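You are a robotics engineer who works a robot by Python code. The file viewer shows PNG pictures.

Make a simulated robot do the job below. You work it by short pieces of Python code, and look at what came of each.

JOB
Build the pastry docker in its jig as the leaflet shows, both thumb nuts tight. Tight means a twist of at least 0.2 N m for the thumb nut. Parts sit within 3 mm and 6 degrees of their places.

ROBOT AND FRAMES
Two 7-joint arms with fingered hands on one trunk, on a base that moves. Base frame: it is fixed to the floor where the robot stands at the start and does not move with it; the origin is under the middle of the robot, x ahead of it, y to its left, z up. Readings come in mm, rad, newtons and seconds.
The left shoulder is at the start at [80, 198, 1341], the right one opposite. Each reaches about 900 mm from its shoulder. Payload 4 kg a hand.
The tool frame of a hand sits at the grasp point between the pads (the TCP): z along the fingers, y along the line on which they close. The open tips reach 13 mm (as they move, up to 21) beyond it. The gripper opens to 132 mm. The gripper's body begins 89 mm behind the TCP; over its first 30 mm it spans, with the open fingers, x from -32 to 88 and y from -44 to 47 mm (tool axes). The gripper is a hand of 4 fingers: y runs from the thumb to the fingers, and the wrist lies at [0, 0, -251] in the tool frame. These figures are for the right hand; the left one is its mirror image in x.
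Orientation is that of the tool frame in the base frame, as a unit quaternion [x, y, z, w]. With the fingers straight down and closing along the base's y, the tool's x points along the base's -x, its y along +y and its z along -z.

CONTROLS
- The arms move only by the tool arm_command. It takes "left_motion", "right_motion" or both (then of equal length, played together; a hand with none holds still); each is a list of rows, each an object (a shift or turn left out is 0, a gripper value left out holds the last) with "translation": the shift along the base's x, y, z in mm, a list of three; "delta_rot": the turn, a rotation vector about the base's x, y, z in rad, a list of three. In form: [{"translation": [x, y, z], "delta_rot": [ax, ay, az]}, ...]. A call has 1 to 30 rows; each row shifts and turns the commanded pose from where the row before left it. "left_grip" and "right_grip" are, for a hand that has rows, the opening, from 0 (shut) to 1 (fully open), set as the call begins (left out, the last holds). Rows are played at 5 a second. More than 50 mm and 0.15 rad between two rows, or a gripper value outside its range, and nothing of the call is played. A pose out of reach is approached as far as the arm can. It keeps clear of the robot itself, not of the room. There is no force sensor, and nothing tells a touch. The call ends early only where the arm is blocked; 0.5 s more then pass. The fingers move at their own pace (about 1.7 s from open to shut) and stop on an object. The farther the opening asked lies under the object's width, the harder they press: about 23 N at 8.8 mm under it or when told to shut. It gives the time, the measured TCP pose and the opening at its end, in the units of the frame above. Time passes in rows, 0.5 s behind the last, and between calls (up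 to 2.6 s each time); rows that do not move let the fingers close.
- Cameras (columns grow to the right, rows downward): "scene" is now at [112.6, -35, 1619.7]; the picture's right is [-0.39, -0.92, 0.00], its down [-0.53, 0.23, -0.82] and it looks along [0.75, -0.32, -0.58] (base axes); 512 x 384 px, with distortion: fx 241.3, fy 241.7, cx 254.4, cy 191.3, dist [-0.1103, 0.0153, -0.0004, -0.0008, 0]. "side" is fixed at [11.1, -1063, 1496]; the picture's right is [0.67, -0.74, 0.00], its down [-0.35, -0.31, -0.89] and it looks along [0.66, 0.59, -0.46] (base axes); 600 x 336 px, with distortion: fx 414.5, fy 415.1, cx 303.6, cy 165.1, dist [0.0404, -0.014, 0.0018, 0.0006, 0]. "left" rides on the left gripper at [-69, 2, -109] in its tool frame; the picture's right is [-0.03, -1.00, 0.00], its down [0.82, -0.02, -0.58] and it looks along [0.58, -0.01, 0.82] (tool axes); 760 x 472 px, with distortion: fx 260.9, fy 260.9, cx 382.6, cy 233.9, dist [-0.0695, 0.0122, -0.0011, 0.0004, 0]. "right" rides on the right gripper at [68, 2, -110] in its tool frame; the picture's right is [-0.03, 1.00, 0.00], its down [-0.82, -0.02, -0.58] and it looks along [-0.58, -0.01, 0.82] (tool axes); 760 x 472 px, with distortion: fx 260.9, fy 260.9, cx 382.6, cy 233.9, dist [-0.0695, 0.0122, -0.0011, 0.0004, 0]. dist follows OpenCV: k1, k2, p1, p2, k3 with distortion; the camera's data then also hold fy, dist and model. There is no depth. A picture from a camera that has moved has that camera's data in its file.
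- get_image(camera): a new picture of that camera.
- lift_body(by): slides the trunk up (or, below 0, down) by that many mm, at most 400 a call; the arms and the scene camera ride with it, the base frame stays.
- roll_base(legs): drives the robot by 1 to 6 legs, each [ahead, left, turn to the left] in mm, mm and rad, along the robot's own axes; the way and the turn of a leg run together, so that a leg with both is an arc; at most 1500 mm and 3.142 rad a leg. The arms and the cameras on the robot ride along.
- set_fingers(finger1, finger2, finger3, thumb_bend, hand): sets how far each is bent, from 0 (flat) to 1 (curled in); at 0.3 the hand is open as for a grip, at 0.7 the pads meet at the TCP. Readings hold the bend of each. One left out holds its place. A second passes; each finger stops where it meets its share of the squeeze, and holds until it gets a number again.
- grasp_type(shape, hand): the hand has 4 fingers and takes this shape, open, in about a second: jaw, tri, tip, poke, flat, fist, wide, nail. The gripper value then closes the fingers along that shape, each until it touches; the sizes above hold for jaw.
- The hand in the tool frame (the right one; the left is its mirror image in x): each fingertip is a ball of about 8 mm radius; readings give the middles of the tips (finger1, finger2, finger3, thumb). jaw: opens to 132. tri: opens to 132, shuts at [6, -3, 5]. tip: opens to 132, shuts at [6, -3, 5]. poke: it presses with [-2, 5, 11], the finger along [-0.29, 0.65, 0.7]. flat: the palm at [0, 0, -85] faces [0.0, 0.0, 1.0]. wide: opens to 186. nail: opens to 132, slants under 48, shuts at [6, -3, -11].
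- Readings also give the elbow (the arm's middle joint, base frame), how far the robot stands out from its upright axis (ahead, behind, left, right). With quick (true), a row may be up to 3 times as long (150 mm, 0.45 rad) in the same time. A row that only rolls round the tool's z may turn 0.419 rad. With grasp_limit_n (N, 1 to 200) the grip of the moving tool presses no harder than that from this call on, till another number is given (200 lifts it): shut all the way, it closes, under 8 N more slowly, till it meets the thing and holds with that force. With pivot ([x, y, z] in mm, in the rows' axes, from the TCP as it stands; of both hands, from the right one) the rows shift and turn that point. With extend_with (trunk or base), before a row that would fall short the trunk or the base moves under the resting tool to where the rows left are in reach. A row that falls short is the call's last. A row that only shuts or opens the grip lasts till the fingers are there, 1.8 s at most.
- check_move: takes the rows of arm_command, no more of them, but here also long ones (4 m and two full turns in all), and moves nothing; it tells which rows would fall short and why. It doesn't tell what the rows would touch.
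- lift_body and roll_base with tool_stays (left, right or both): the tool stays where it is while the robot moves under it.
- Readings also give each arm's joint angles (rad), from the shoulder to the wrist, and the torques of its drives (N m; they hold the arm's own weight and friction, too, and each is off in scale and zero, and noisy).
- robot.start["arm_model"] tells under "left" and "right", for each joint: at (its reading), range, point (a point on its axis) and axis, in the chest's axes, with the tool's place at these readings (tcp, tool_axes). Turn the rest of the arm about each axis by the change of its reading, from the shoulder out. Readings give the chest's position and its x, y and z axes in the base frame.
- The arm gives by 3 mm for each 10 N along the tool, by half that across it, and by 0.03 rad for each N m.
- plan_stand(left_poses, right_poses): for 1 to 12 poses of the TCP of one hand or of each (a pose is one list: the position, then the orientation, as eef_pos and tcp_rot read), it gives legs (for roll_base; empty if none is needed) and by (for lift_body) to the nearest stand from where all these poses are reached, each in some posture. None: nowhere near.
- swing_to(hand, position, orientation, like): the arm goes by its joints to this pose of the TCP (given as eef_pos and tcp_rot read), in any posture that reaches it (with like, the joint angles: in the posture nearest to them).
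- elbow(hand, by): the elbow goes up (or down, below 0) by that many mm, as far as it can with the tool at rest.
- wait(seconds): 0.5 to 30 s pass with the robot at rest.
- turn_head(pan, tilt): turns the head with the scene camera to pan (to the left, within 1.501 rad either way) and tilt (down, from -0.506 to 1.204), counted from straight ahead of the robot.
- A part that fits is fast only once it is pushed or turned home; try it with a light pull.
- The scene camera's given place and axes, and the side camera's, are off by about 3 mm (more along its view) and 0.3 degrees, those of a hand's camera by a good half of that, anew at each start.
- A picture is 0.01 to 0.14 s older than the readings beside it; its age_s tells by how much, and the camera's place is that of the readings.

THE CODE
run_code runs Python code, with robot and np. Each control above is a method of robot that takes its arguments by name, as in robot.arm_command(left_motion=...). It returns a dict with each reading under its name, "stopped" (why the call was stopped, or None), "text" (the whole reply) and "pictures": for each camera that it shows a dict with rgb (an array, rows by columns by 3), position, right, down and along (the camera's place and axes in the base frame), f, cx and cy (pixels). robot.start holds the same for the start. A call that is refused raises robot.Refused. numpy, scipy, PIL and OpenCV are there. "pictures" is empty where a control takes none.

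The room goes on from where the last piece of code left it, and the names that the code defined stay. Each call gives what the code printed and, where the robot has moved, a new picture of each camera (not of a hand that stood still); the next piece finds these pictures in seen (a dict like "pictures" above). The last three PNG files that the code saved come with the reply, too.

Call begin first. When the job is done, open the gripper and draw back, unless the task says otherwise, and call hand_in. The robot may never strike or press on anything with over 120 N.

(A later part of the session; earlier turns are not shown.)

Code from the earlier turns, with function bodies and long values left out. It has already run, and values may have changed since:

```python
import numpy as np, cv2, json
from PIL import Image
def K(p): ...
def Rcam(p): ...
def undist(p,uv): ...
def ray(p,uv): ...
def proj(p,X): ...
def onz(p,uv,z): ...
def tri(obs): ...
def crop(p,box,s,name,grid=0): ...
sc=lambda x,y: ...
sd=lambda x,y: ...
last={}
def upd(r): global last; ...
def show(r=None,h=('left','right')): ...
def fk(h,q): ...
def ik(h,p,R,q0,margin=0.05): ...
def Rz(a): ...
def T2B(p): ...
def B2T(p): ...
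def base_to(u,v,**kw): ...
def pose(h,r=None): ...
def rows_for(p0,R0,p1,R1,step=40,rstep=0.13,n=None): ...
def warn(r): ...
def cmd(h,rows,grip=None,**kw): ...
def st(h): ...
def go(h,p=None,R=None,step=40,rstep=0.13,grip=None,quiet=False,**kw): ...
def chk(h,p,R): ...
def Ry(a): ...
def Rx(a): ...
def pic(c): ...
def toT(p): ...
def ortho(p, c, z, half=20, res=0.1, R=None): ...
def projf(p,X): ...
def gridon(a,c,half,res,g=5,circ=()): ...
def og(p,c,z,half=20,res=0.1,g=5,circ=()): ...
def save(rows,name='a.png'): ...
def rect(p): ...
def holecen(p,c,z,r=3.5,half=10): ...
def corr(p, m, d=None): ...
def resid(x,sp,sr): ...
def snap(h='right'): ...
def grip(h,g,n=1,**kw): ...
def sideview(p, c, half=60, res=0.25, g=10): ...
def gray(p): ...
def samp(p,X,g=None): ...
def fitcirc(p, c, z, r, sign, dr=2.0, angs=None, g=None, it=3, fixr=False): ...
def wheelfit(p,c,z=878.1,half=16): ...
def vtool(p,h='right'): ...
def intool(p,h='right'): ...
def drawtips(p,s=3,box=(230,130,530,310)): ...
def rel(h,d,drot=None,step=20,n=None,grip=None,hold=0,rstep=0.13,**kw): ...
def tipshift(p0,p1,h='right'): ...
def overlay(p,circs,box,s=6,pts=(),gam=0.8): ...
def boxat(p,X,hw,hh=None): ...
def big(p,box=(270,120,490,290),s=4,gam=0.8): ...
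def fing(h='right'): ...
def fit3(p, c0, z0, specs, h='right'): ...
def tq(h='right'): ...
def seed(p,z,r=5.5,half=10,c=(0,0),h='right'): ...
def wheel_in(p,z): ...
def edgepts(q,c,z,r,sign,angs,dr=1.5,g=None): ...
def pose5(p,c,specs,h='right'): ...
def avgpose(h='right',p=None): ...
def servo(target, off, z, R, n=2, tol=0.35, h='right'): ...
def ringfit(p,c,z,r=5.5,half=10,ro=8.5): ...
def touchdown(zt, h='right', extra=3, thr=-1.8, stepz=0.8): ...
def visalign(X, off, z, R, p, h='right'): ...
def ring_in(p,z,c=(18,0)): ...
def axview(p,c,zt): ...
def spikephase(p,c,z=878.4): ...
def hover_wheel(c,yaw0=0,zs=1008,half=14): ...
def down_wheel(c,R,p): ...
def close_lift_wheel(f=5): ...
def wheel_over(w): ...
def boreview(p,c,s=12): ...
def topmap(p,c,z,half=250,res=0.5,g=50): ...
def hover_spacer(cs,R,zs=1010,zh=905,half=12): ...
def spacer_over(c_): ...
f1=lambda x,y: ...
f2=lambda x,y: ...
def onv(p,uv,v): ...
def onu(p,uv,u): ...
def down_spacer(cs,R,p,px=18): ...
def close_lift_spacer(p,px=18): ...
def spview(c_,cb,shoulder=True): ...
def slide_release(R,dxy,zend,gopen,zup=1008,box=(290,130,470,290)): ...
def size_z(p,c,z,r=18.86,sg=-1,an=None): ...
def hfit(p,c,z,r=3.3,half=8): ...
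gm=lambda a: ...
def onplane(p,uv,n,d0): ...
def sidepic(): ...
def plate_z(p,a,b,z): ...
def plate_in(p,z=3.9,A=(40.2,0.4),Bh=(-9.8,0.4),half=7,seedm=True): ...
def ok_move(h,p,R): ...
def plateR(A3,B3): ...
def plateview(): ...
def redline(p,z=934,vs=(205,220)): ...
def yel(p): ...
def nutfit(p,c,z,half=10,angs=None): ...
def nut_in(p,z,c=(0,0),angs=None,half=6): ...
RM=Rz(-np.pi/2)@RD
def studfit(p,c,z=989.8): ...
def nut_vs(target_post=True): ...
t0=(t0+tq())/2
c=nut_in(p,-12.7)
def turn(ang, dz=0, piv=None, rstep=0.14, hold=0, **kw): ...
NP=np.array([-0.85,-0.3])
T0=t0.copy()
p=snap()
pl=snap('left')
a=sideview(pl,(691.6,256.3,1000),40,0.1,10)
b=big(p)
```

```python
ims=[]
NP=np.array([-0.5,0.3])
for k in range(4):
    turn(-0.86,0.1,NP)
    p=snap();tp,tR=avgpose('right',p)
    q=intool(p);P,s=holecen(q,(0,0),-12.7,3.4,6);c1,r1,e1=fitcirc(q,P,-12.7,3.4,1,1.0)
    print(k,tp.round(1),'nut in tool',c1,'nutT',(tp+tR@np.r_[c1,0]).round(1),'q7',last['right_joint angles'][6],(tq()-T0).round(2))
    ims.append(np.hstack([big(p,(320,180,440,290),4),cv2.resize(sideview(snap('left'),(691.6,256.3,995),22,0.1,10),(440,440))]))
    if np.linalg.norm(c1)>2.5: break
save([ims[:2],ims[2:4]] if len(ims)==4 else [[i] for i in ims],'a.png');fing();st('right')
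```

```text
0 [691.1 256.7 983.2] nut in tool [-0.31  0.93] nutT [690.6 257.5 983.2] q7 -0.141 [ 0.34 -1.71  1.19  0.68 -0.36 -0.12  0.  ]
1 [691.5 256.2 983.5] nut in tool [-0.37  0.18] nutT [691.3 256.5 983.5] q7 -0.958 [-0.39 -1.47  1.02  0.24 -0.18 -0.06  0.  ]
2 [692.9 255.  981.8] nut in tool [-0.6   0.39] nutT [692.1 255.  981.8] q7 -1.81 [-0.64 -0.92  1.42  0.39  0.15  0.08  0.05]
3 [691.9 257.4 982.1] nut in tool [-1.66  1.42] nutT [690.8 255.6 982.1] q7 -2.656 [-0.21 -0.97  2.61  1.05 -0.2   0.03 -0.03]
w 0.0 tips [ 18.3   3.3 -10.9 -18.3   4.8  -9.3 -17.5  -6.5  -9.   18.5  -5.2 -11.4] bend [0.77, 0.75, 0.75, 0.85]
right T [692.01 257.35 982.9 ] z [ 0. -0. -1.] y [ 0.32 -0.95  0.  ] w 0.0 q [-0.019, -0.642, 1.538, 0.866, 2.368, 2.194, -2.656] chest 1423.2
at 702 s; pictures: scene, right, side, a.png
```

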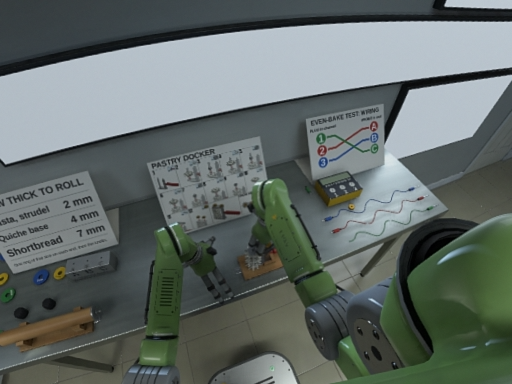

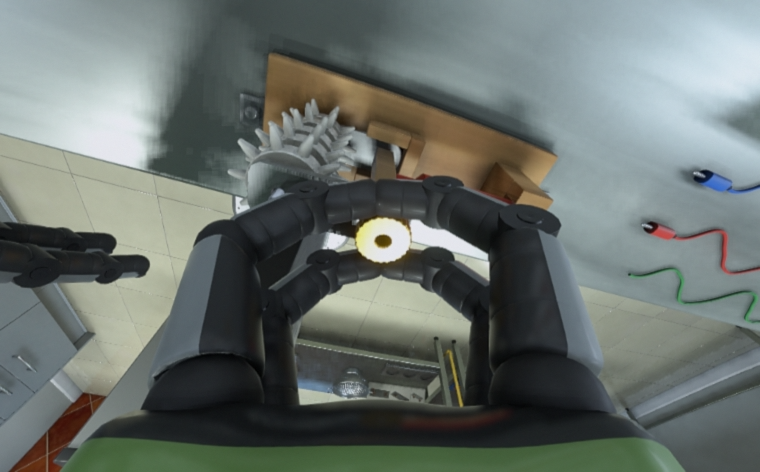

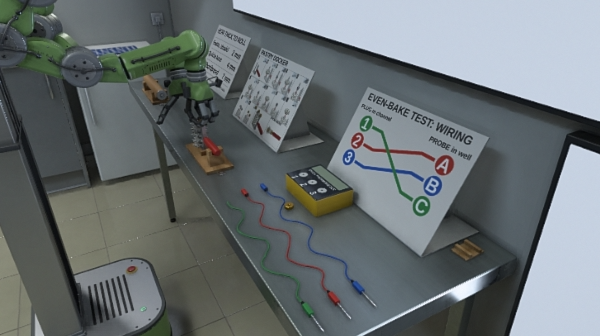

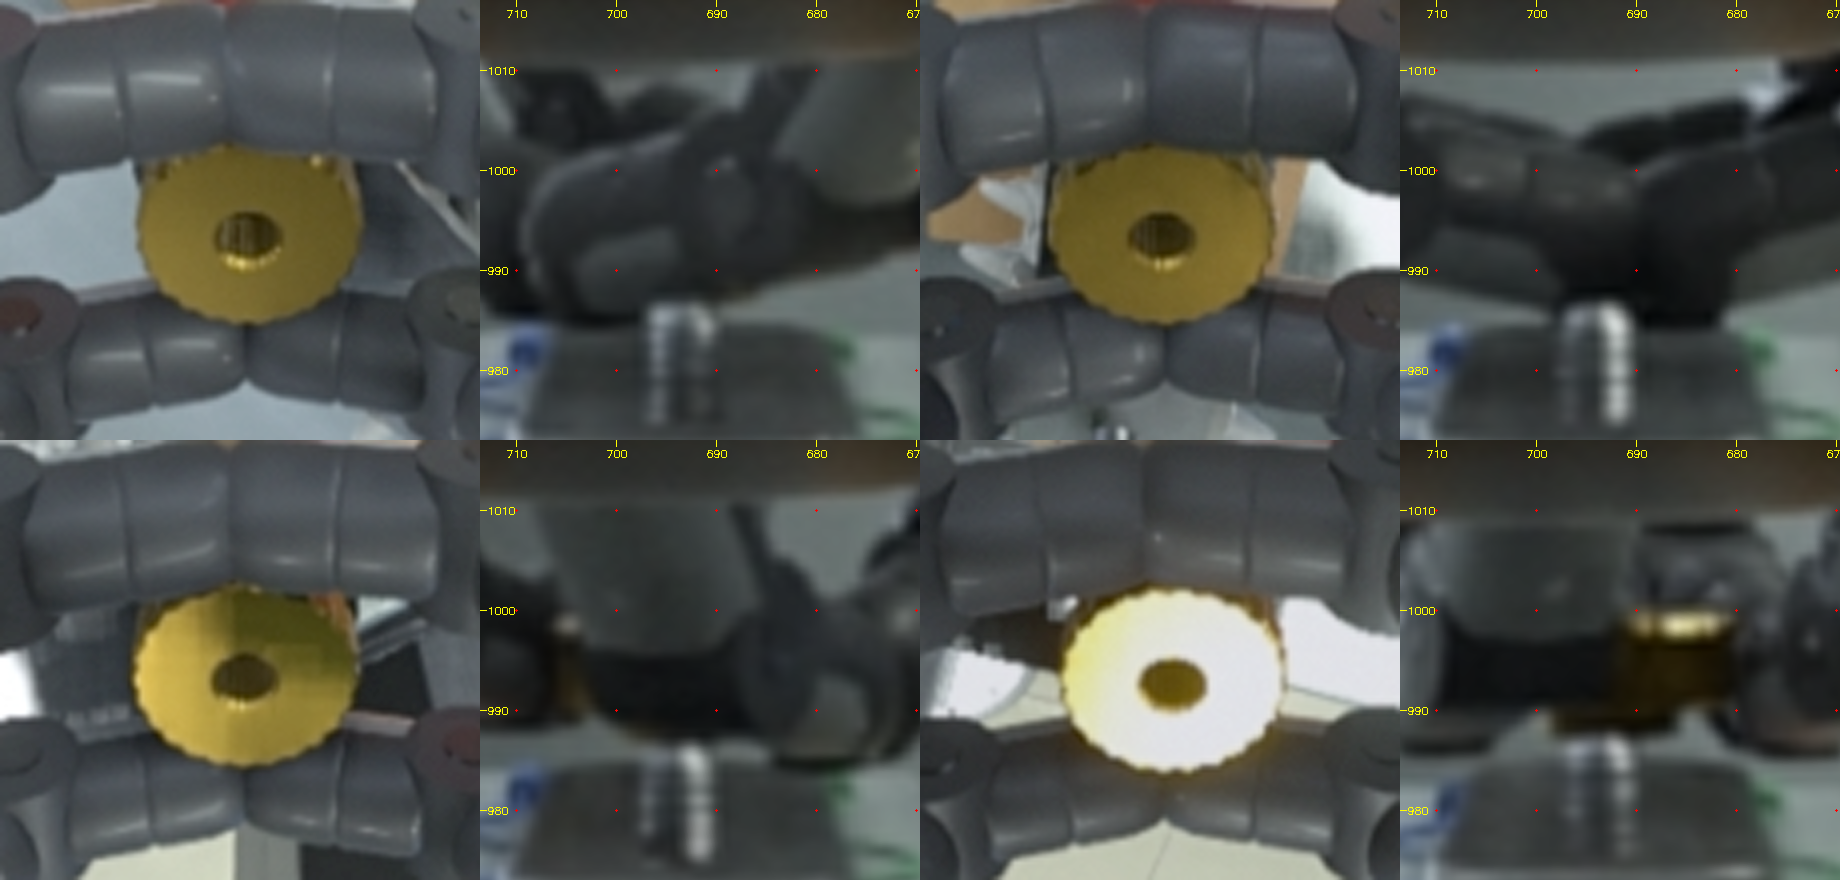

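```python
def nut_t(p,z=-12.7):
    q=intool(p);P,s=holecen(q,(0,0),z,3.4,6);c1,r1,e1=fitcirc(q,P,z,3.4,1,1.0);return c1
tp,tR=pose('right');rel('right',tR@np.array([-0.3,0.8,0]),hold=1)
ims=[]
for k in range(6):
    turn(0.95,-0.2,NP)
    p=snap();tp,tR=avgpose('right',p);c1=nut_t(p)
    print(k,tp.round(1),'nut in tool',c1,'nutT',(tp+tR@np.r_[c1,0]).round(1),'q7',last['right_joint angles'][6],(tq()-T0).round(2))
    ims.append(np.hstack([big(p,(320,180,440,290),4),cv2.resize(sideview(snap('left'),(691.6,256.3,995),22,0.1,10),(440,440))]))
    if np.linalg.norm(c1)>3.0: break
while len(ims)%2: ims.append(ims[-1])
save([ims[i:i+2] for i in range(0,len(ims),2)],'a.png');fing();st('right')
```

```text
0 [693.2 254.3 982.3] nut in tool [-1.32 -0.48] nutT [692.4 255.5 982.3] q7 -1.787 [ 0.03 -0.38  1.95  0.25 -0.22  0.03  0.03]
1 [692.3 255.1 982.8] nut in tool [-0.7  -1.06] nutT [693.4 255.8 982.8] q7 -0.913 [-0.43  0.14  1.32 -0.03 -0.3   0.02  0.  ]
2 [691.5 255.9 982.2] nut in tool [-0.51 -0.42] nutT [692.1 255.8 982.2] q7 -0.052 [ 1.02 -0.24  0.56  0.47 -0.8  -0.3   0.04]
3 [691.7 255.2 982.3] nut in tool [-0.47  0.54] nutT [692.3 255.6 982.3] q7 0.775 [ 0.22 -0.56  0.39 -0.38 -0.18  0.05 -0.05]
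4 [692.4 256.3 983.2] nut in tool [-0.58  0.4 ] nutT [692.9 255.9 983.2] q7 1.744 [-0.37 -0.45 -0.55 -0.27 -0.12  0.22 -0.01]
5 [692.3 255.7 982.7] nut in tool [-0.5   0.33] nutT [692.2 255.1 982.7] q7 2.609 [-0.33 -0.17 -0.19 -0.4  -0.12  0.16  0.04]
w 0.0 tips [ 18.1   3.5 -10.6 -18.8   6.2  -9.5 -17.6  -5.2  -9.6  18.   -5.1 -11.5] bend [0.77, 0.75, 0.75, 0.85]
right T [692.15 254.66 982.3 ] z [-0. -0. -1.] y [ 0.78 -0.62  0.  ] w 0.0 q [-0.017, -0.218, 0.681, 1.571, 1.93, 2.766, 2.609] chest 1429.7
at 714 s; pictures: scene, right, side, a.png
```

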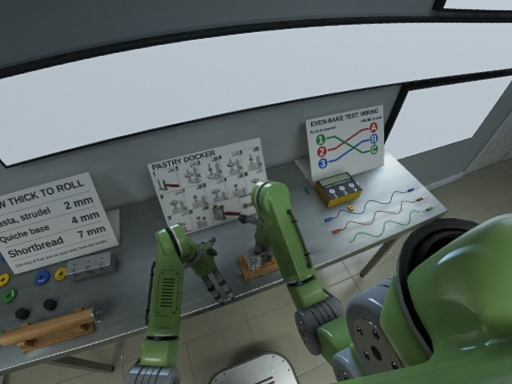

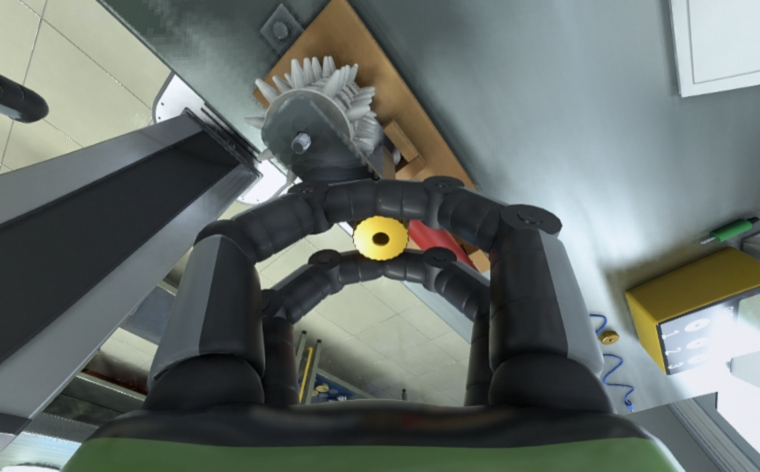

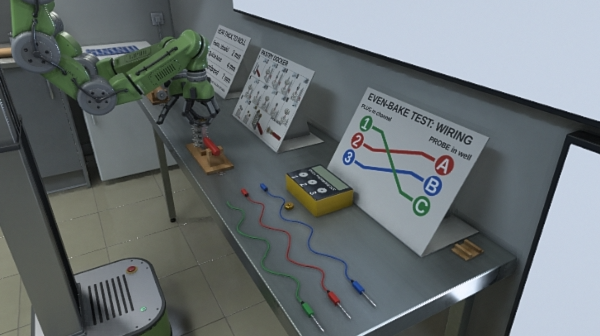

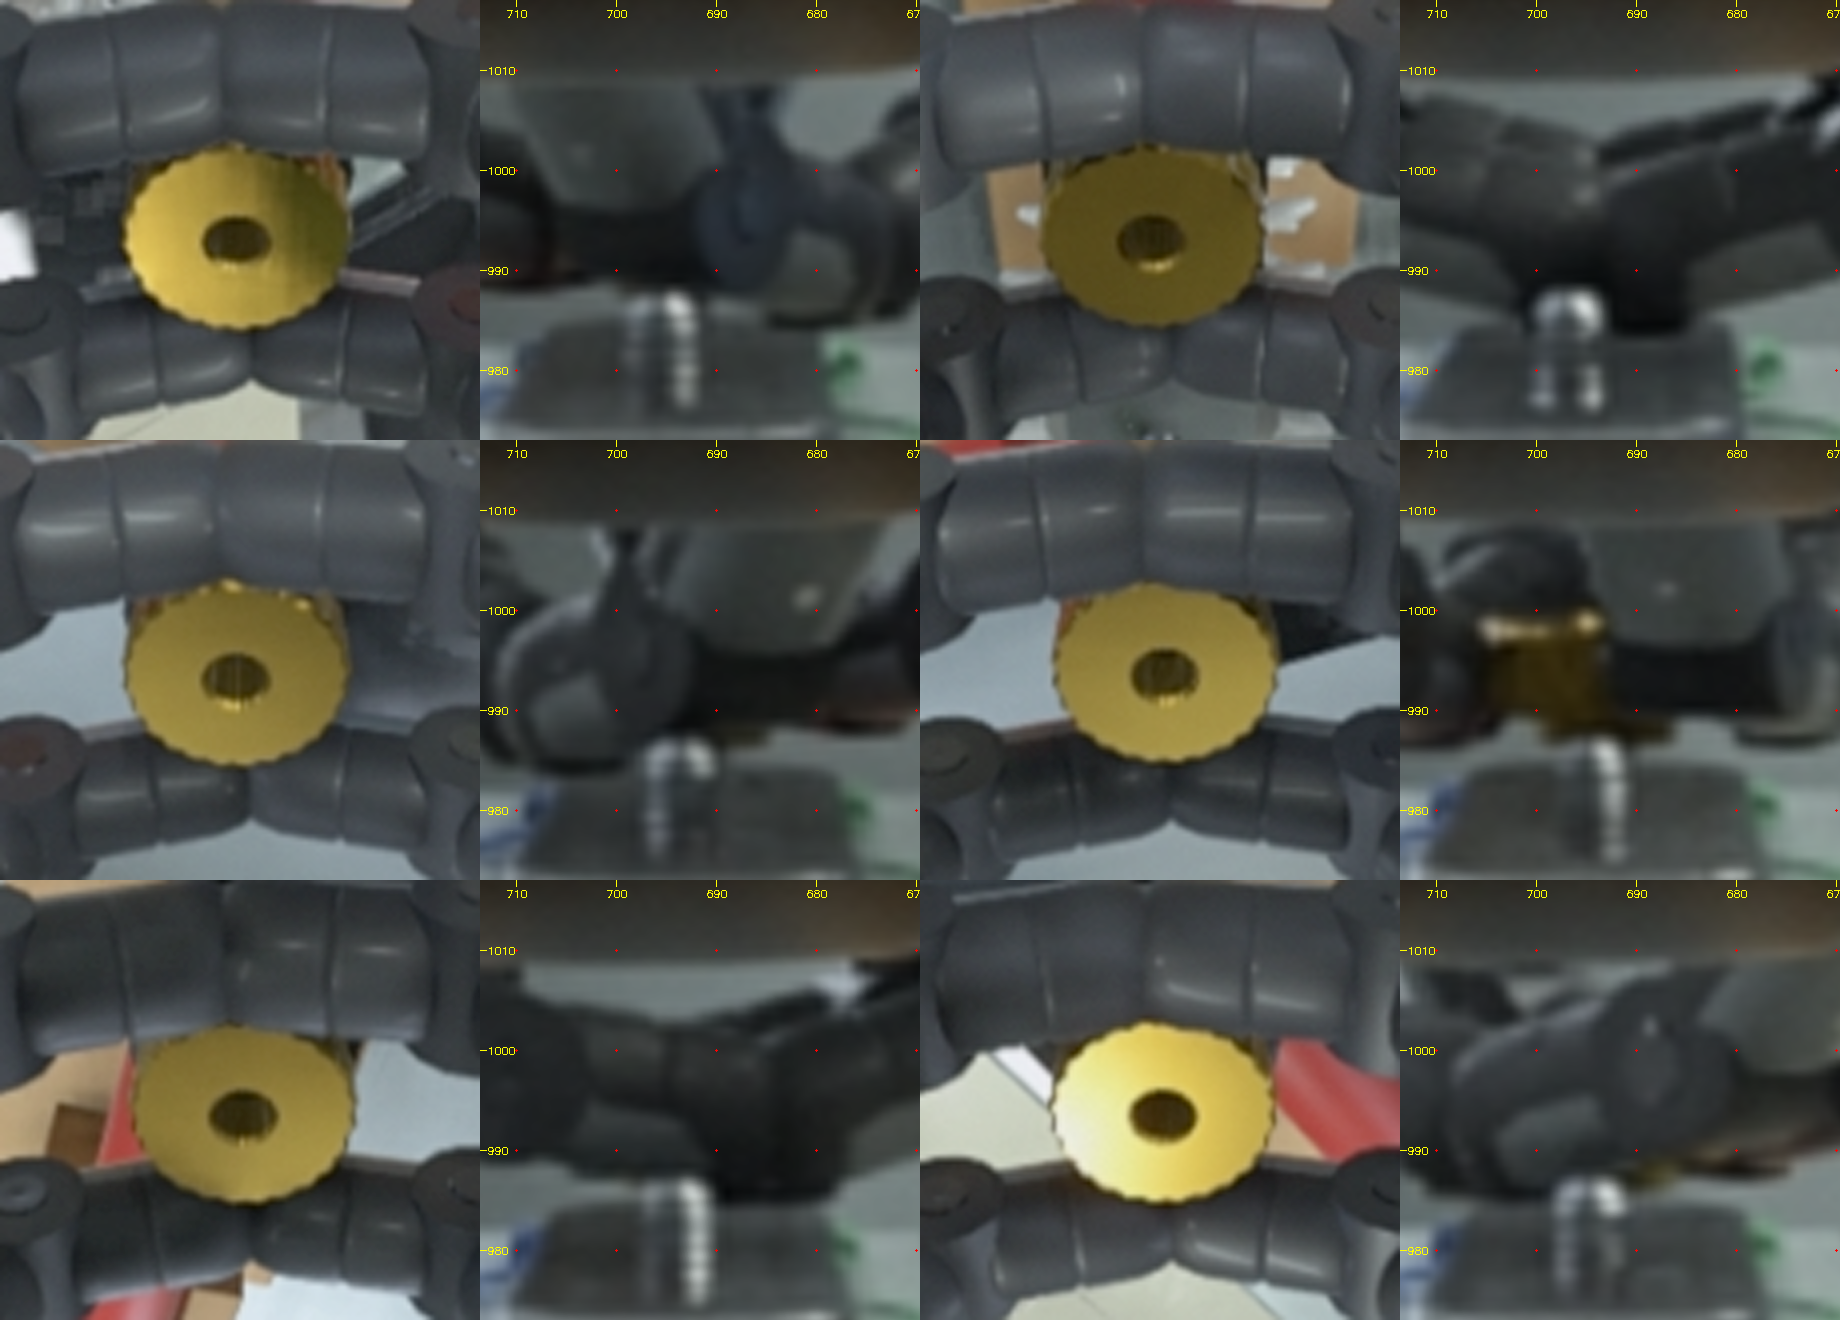

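```python
def both(p=None,pl=None):
    p=p or snap();pl=pl or snap('left')
    return np.hstack([cv2.resize(big(p,(270,110,450,275),3),(480,440)),cv2.resize(sideview(pl,(691.6,256.3,988),28,0.1,10),(440,440))])
ims=[]
pa=snap();pla=snap('left');ims.append(both(pa,pla));ta=tq();print(avgpose('right',pa)[0],nut_t(pa))
for dz in (1.5,1.5,-3):
    rel('right',[0,0,dz],hold=2);p=snap();ims.append(both(p));print(dz,avgpose('right',p)[0].round(1),nut_t(p),(tq()-ta).round(2))
save([ims[:2],ims[2:]],'a.png')
```

```text
[692.27 255.74 982.68] [-0.49  0.33]
1.5 [691.9 255.6 983.1] [-0.03  0.4 ] [ 0.31  1.33  0.27  0.89  0.08 -0.11  0.01]
1.5 [691.4 255.8 984.6] [1.03 0.35] [ 0.07  1.41  0.7   0.59 -0.05 -0.08 -0.05]
-3 [692.  256.1 983.2] [0.28 0.27] [ 0.1  -0.22 -1.   -0.87  0.01  0.08 -0.09]
at 716 s; pictures: scene, side, a.png
```

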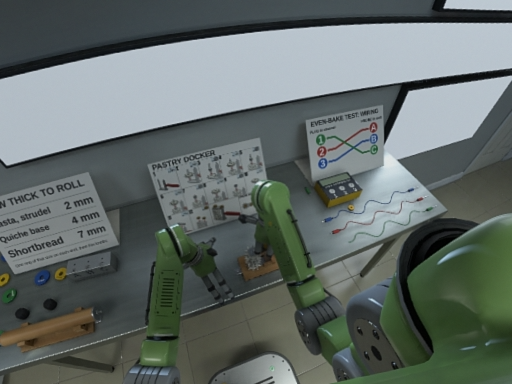

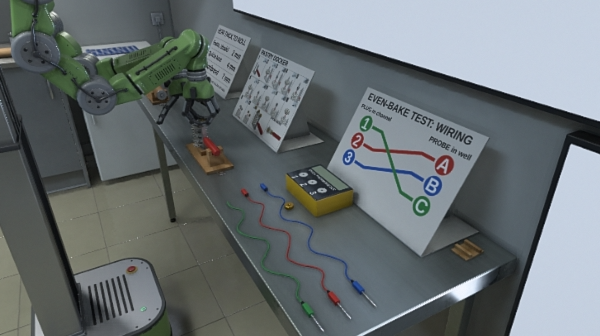

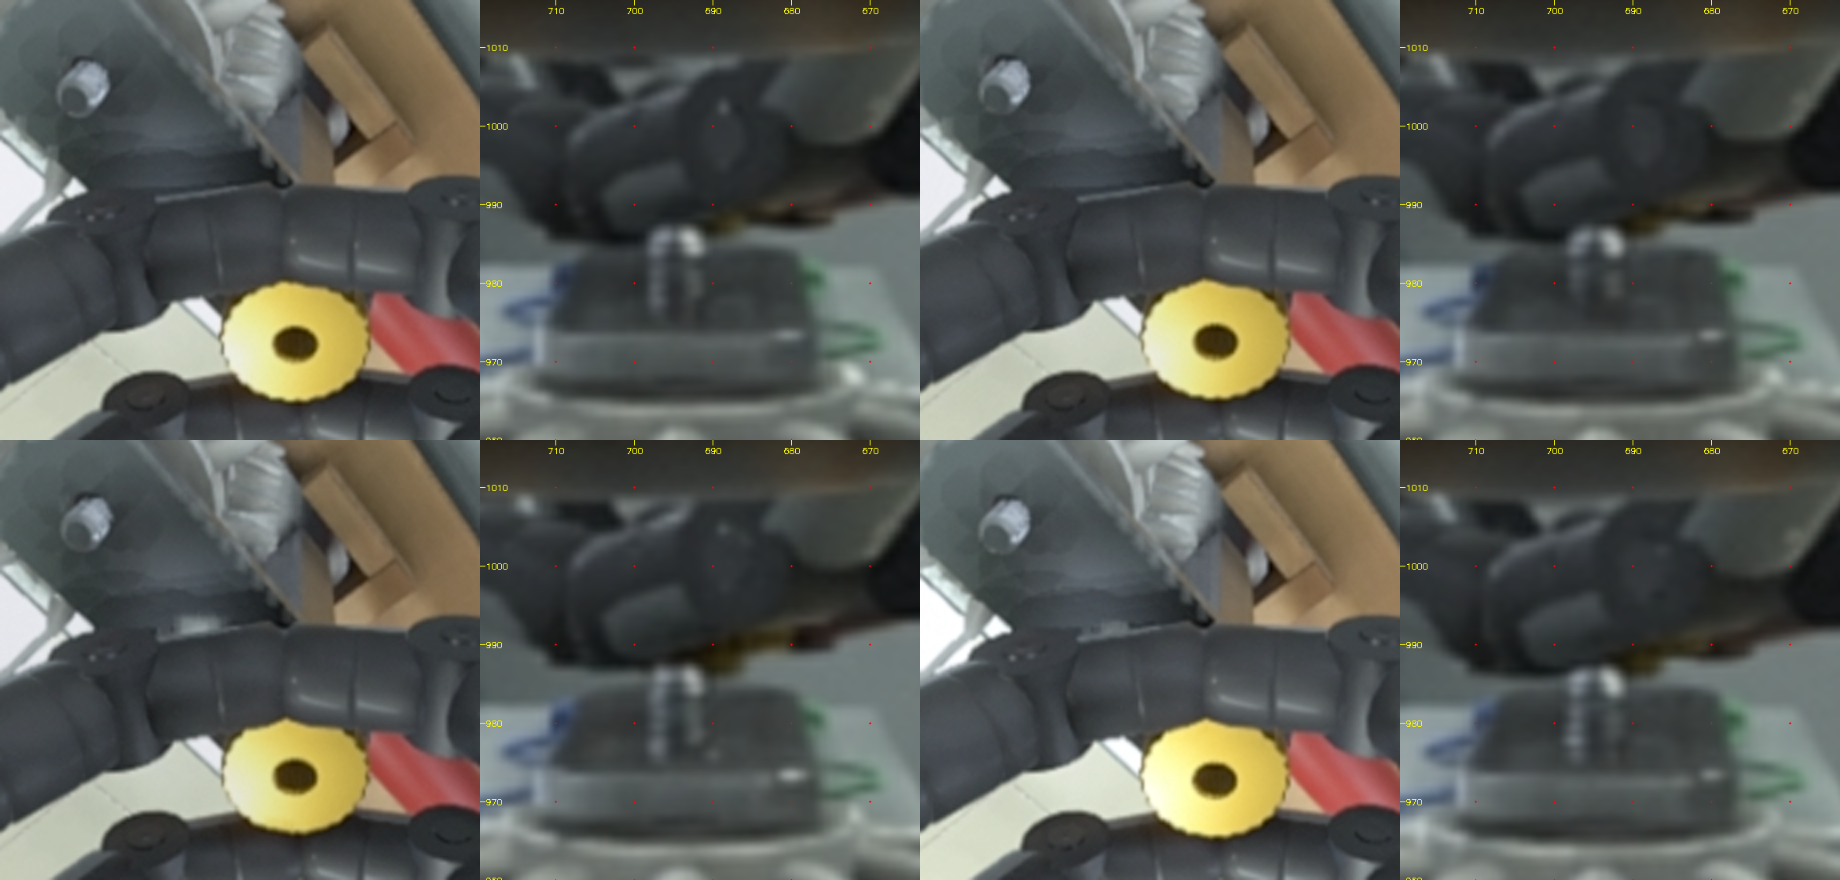

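```python
grip('right',0.2,3);fing()
rel('right',[0,0,35],step=8,hold=1)
go('right',[691.8,256.3,1018],RM)
p=snap();pl=snap('left')
a=sideview(pl,(691.6,256.3,988),28,0.07,5)
b=big(p,(290,90,470,270),4)
Image.fromarray(a).save('a.png');Image.fromarray(b).save('b.png')
print(studfit(p,(692.3,306.3)))
for z in (996,998,1000): nutfit(p,(691.8,256.3),z)
```

```text
w 26.7 tips [ 17.8  21.4 -11.3 -17.3  22.6 -11.7 -18.4 -21.9  -9.9  18.6 -20.5 -12.2] bend [0.67, 0.67, 0.67, 0.51]
right T [ 694.37  255.9  1018.4 ] z [ 0.  0. -1.] y [1. 0. 0.] w 26.7 q [-0.014, -0.452, 1.192, 1.241, 2.07, 2.611, 2.072] chest 1432.8
(array([692.85, 306.15]), 0.66)
nut hole [692.34 256.53] 3.37 0.09 rim [692.43 256.15] 11.58 0.08 score 0.97
nut hole [692.4  257.58] 3.32 0.09 rim [692.5  257.17] 11.38 0.09 score 0.97
nut hole [692.47 258.63] 3.26 0.09 rim [692.56 258.23] 11.21 0.09 score 0.97
at 722 s; pictures: scene, right, side, a.png, b.png
```

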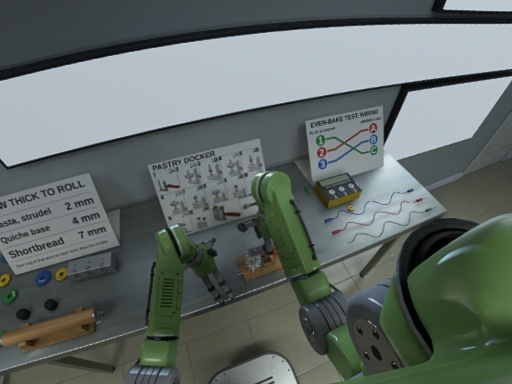

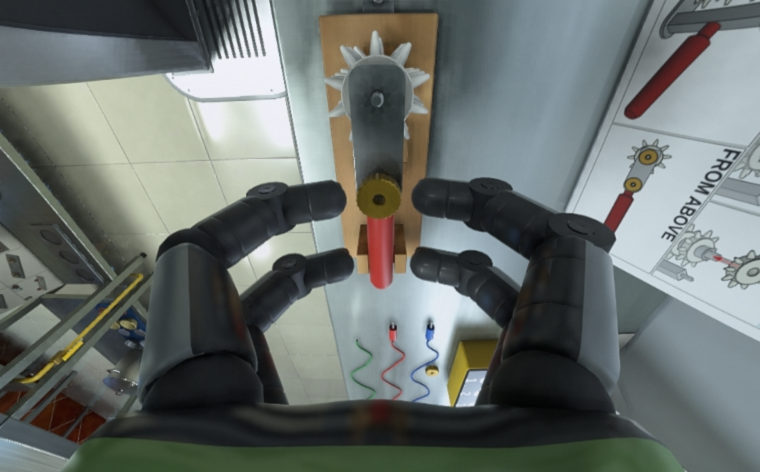

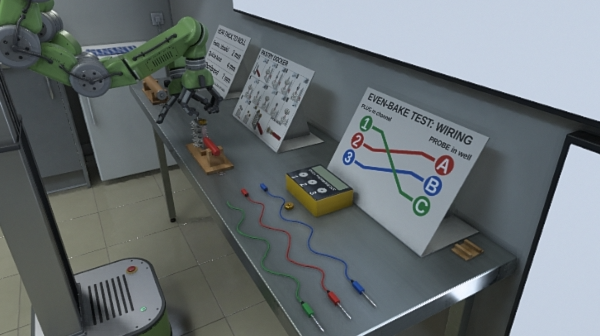

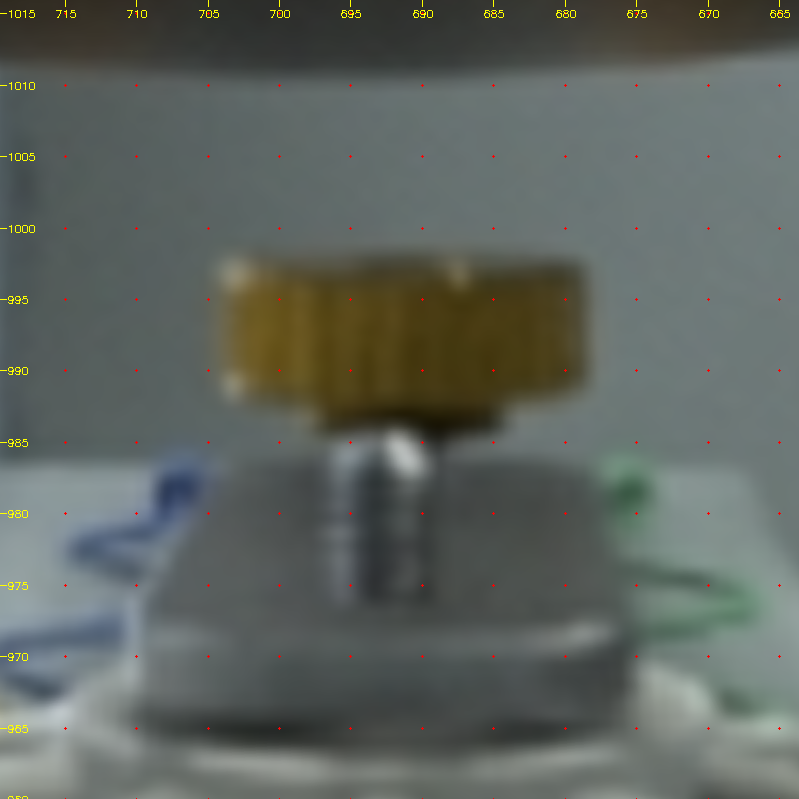

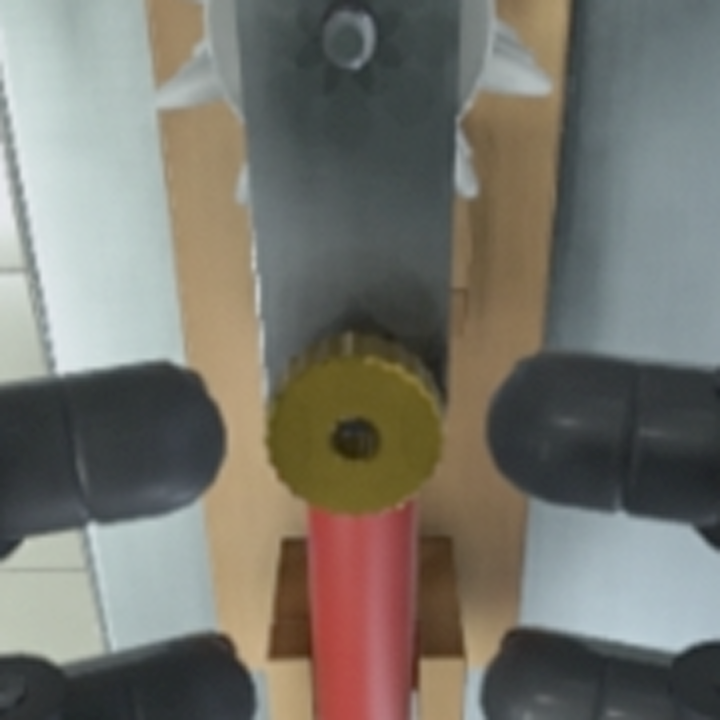

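```python
rel('right',[0,0,12],hold=0)
upd(robot.grasp_type(shape='jaw',hand='right'))
grip('right',0.16,2,grasp_limit_n=200);fing()
def roll(ang,dz=0,dxy=(0,0),n=None,grip=None,hold=0,**kw):
    # pure roll, ang>0 clockwise from above
    n=n or int(np.ceil(abs(ang)/0.14))
    return rel('right',[dxy[0],dxy[1],dz],[0,0,-ang],n=n,grip=grip,hold=hold,**kw)
def yaw(R): return np.arctan2(R[1,1],R[0,1])   # direction of tool y
def allow(): return last["right joints allow a turn about the tool's z of"]
print(allow())
p=snap();c=nutfit(p,(691.8,256.3),995.3)
visalign(c,(-0.5,0.2,0),1012,RM,p)
p=snap();c=nutfit(p,(691.8,256.3),995.3);print(vtool(p)[0],avgpose('right',p)[0]);st('right')
Image.fromarray(both(p)).save('a.png')
```

```text
w 20.4 tips [ 17.6  18.7   4.9 -17.6  17.8   5.1 -17.5 -17.5   4.3  18.6 -18.4   5.2] bend [0.64, 0.64, 0.64, 0.64]
[1.047, -5.236]
nut hole [691.98 256.29] 3.46 0.1 rim [691.76 256.55] 12.09 0.11 score 0.96
nut hole [693.55 256.77] 3.36 0.05 rim [694.13 255.88] 11.09 0.09 score 0.96
[ 695.5   256.32 1011.44] [ 695.24  255.84 1011.34]
right T [ 694.84  255.11 1011.2 ] z [-0. -0. -1.] y [ 1.   -0.01 -0.  ] w 20.4 q [-0.016, -0.431, 1.154, 1.25, 2.077, 2.597, 2.089] chest 1432.8
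at 727 s; pictures: scene, right, side, a.png
```

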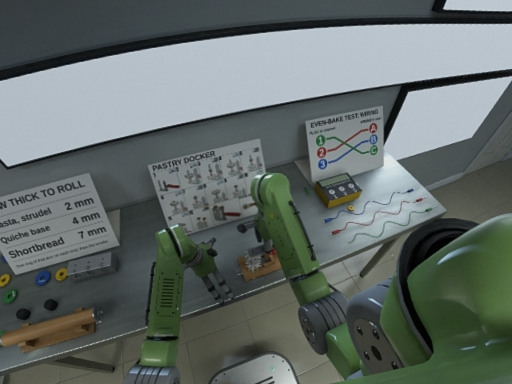

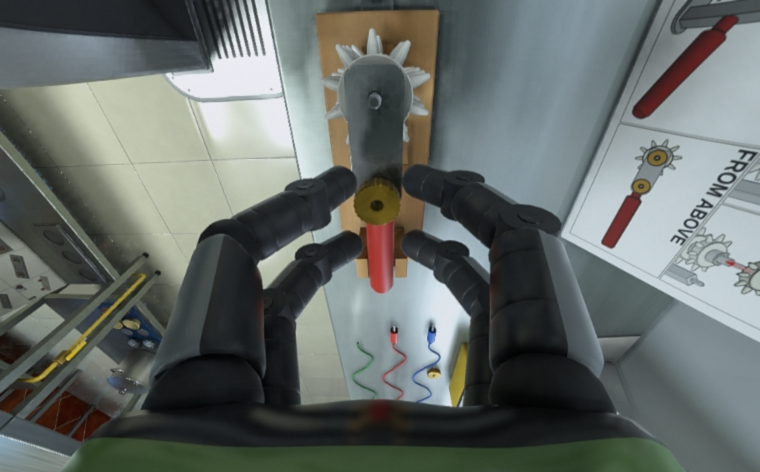

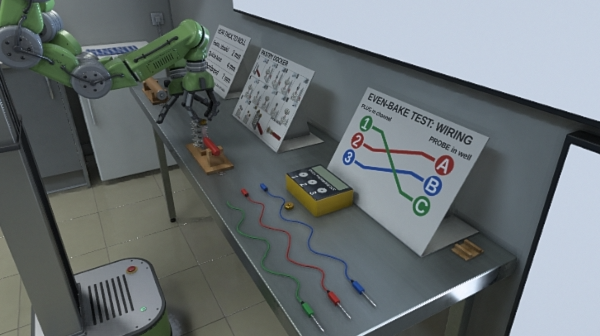

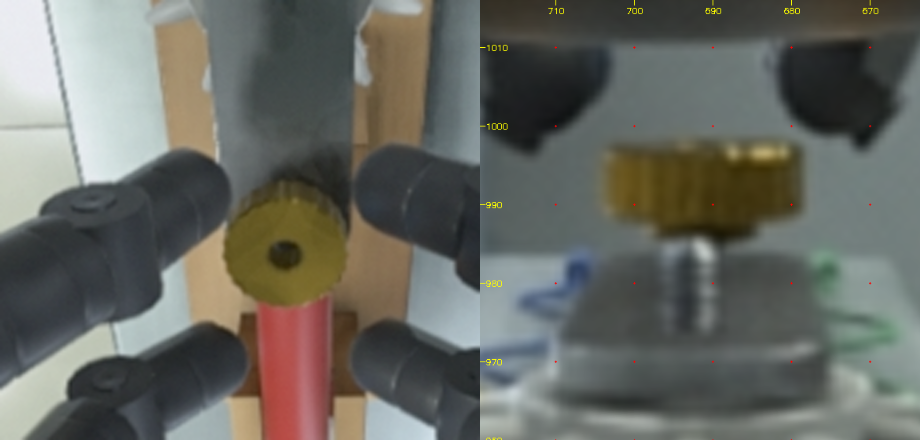

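```python
def nut_tool(p,ztop,c=(0,0),half=7):
    tp,tR=avgpose('right',p);z=tp[2]-ztop
    q=intool(p);P,s=holecen(q,c,z,3.4,half);c1,r1,e1=fitcirc(q,P,z,3.4,1,1.0)
    return np.array(c1),tp,tR,round(float(s),2)
c1,tp,tR,s=nut_tool(p,995.3);print(c1,tp,s)
rel('right',tR@np.r_[c1-np.array([-0.3,0.1]),0],hold=1)
D=[]
for k in range(7):
    if k: roll(-0.86,hold=1)
    p=snap();c1,tp,tR,s=nut_tool(p,995.3);D.append((c1,tp,tR))
    print(k,'q7',last['right_joint angles'][6],'nut in tool',c1,'T off',(tR@np.r_[c1,0])[:2].round(1),'tp',tp.round(1),s,allow())
# fit: c1 = b + R^T off
A=np.vstack([np.hstack([np.eye(2),tR[:2,:2].T]) for c1,tp,tR in D]);y=np.concatenate([c1 for c1,_,_ in D])
x=np.linalg.lstsq(A,y,rcond=None)[0];print(x,(A@x-y).round(1));st('right')
```

```text
[ 0.54 -1.9 ] [ 695.24  255.84 1011.34] 0.93
0 q7 2.091 nut in tool [-0.87  0.84] T off [ 0.8 -0.9] tp [ 692.5  256.9 1011.1] 0.96 [1.047, -5.236]
1 q7 1.339 nut in tool [-0.98 -0.95] T off [ 0.1 -1.4] tp [ 691.8  258.1 1010.5] 0.95 [1.92, -4.538]
2 q7 0.557 nut in tool [ 0.44 -1.15] T off [-0.3 -1.2] tp [ 692.4  257.5 1011.8] 0.93 [2.793, -3.665]
3 q7 -0.286 nut in tool [ 1.88 -1.01] T off [-0.1 -2.1] tp [ 691.7  257.9 1010.9] 0.81 [3.665, -2.793]
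4 q7 -1.162 nut in tool [2.64 0.91] T off [-0.1 -2.8] tp [ 691.1  257.9 1011.2] 0.64 [4.538, -1.92]
5 q7 -2.051 nut in tool [1.73 1.77] T off [ 0.9 -2.3] tp [ 691.7  257.4 1010.6] 0.92 [5.411, -1.047]
6 q7 -2.902 nut in tool [-0.3   2.06] T off [ 0.6 -2. ] tp [ 691.5  257.4 1011.1] 0.92 [6.283, -0.175]
[ 0.59  0.41  0.31 -1.79] [-0.3 -0.1  0.2  0.2  0.1 -0.3  0.1  0.2 -0.2 -0.3 -0.1  0.2  0.4  0.1]
right T [ 691.47  257.07 1011.8 ] z [-0.01 -0.   -1.  ] y [ 0.43 -0.9   0.  ] w 20.4 q [-0.021, -0.628, 1.571, 0.923, 2.243, 2.381, -2.902] chest 1415.9
at 739 s; pictures: scene, right, side
```

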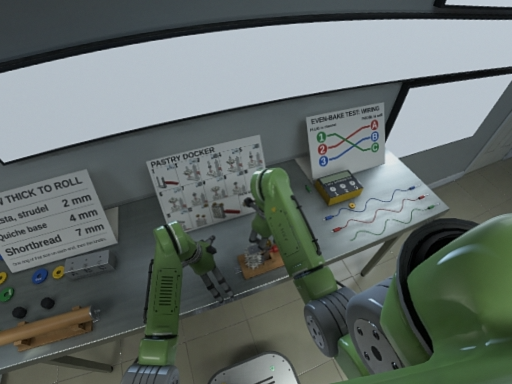

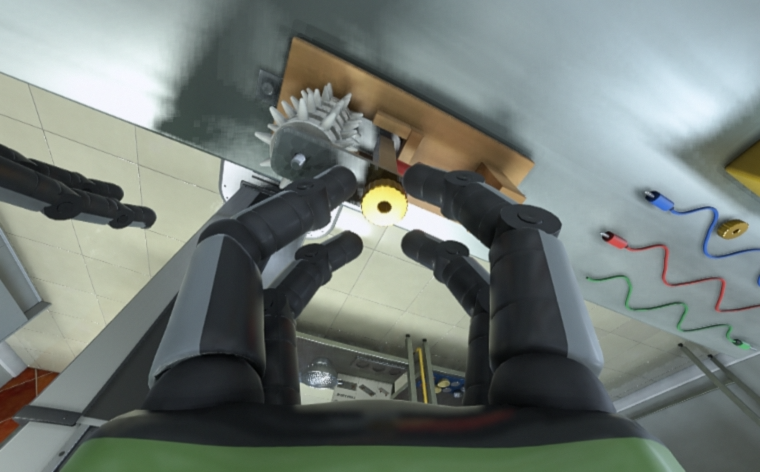

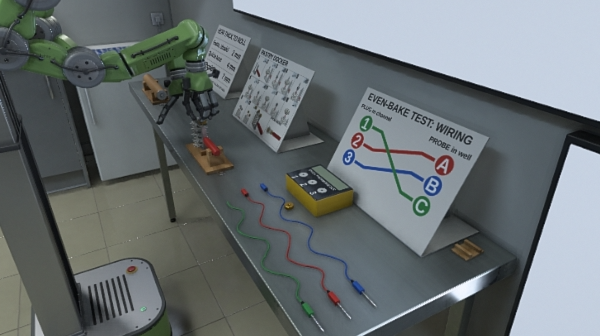

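```python
rel('right',[0.3,-1.8,-8],step=5,hold=1)
tp,_=avgpose();rel('right',[0,0,996.3-tp[2]],step=4,hold=1)
p=snap();c1,tp,tR,s=nut_tool(p,995.3);print(c1,tp,s)
i0=both(p);t0=tq()
grip('right',0,1);upd(robot.wait(seconds=2));fing()
p=snap();c1,tp,tR,s=nut_tool(p,995.3);print(c1,tp,s,(tq()-t0).round(2))
save([[i0,both(p)]],'a.png')
```

```text
[-0.41  1.43] [691.61 256.27 997.13] 0.97
w 0.0 tips [ 18.    4.7   5.  -18.1   4.1   4.  -18.9  -2.9   4.6  18.9  -2.    4.2] bend [0.72, 0.72, 0.72, 0.71]
[-0.41  1.01] [691.77 255.81 997.35] 0.97 [-0.38 -0.08  0.03  0.19  0.03  0.09 -0.09]
at 744 s; pictures: scene, right, side, a.png
```

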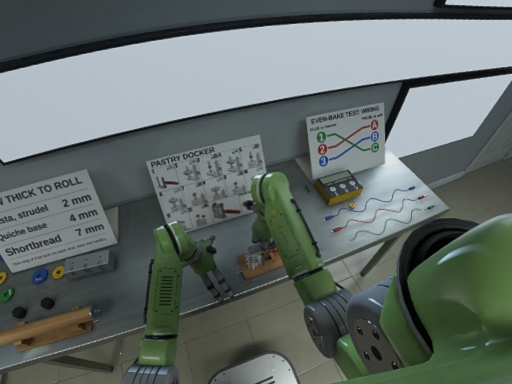

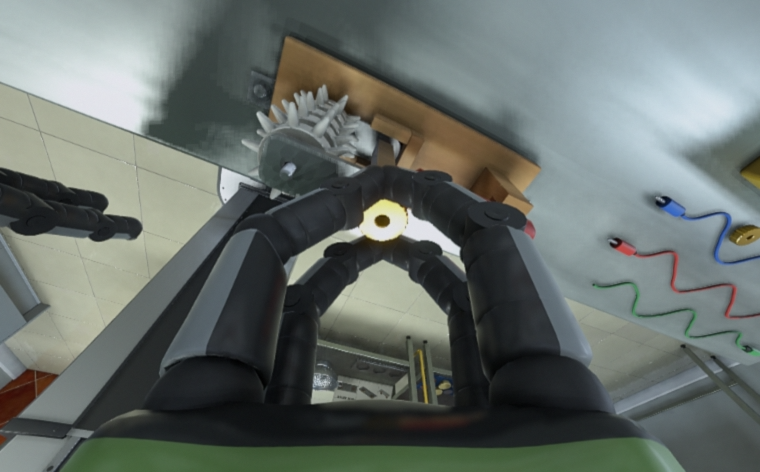

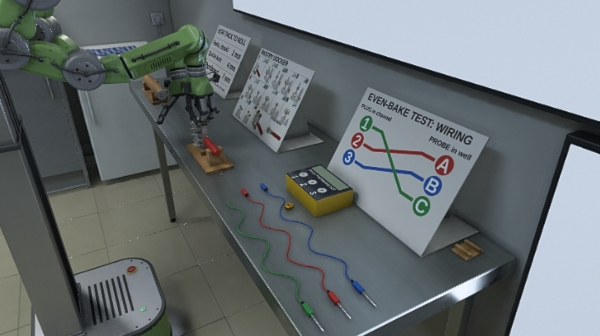

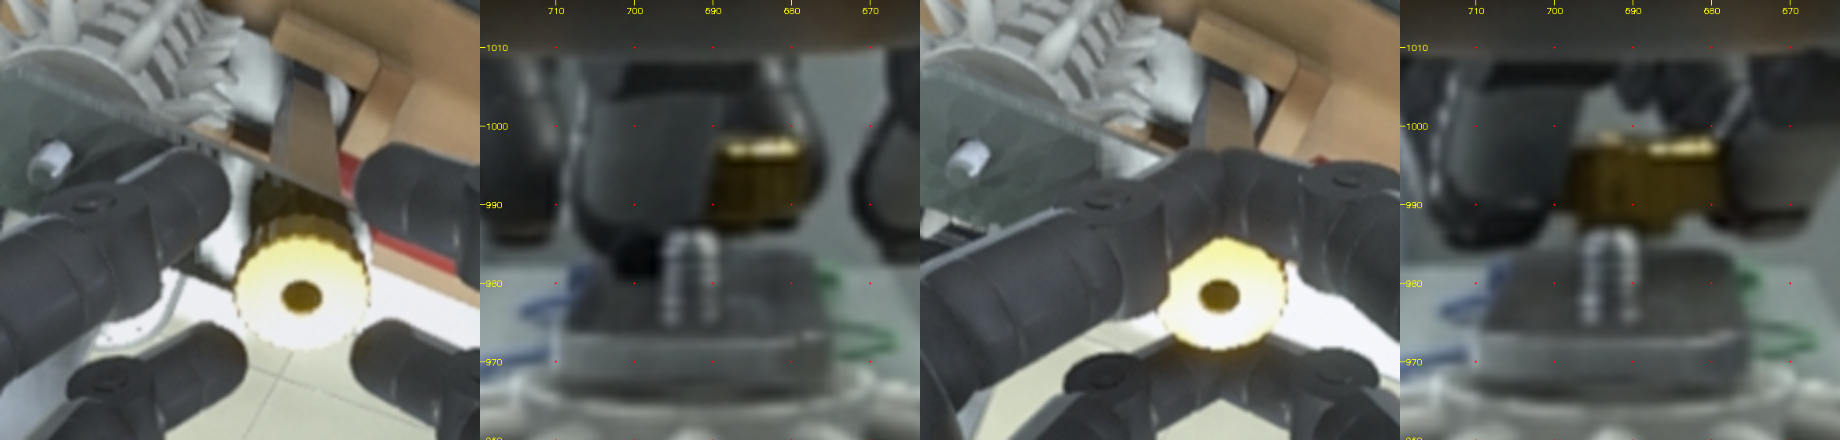

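```python
def stroke(total=6.1,dz=-1.0,stages=6,ztop=995,lim=0.25):
    t0=tq()
    for k in range(stages):
        roll(total/stages,dz/stages)
        p=snap();c1,tp,tR,s=nut_tool(p,ztop);d=tq()-t0
        print(k,'q7',last['right_joint angles'][6],'nut',c1,s,'tp',tp.round(1),'dtq',d[1:4].sum().round(1),'t7',tq()[6])
        if abs(tq()[6])>lim: break
    return p
p=stroke()
i0=both(p)
grip('right',0.16,1);rel('right',[0,0,14],step=7,hold=1)
pl=snap('left');save([[i0,both(None,pl)]],'a.png');st('right')
```

```text
0 q7 -1.953 nut [-0.31  0.28] 0.62 tp [692.4 256.7 997.4] dtq -1.3 t7 0.01
1 q7 -1.051 nut [-0.23  0.12] 0.89 tp [691.8 256.6 997.3] dtq -1.4 t7 0.08
2 q7 -0.07 nut [0.44 0.29] 0.83 tp [691.9 256.8 997.2] dtq 0.0 t7 0.07
3 q7 0.932 nut [0.09 0.52] 0.87 tp [692.5 255.4 997. ] dtq 0.0 t7 0.13
4 q7 1.963 nut [-0.02  0.65] 0.93 tp [692.4 256.  997.3] dtq 0.3 t7 0.05
5 q7 2.902 nut [0.34 0.28] 0.96 tp [692.1 255.6 996.9] dtq -1.2 t7 0.08
right T [ 691.8   255.07 1012.  ] z [ 0.  0. -1.] y [ 0.59 -0.81  0.  ] w 20.3 q [-0.016, -0.342, 0.976, 1.417, 1.894, 2.81, 2.841] chest 1428.2
at 758 s; pictures: scene, right, side, a.png
```

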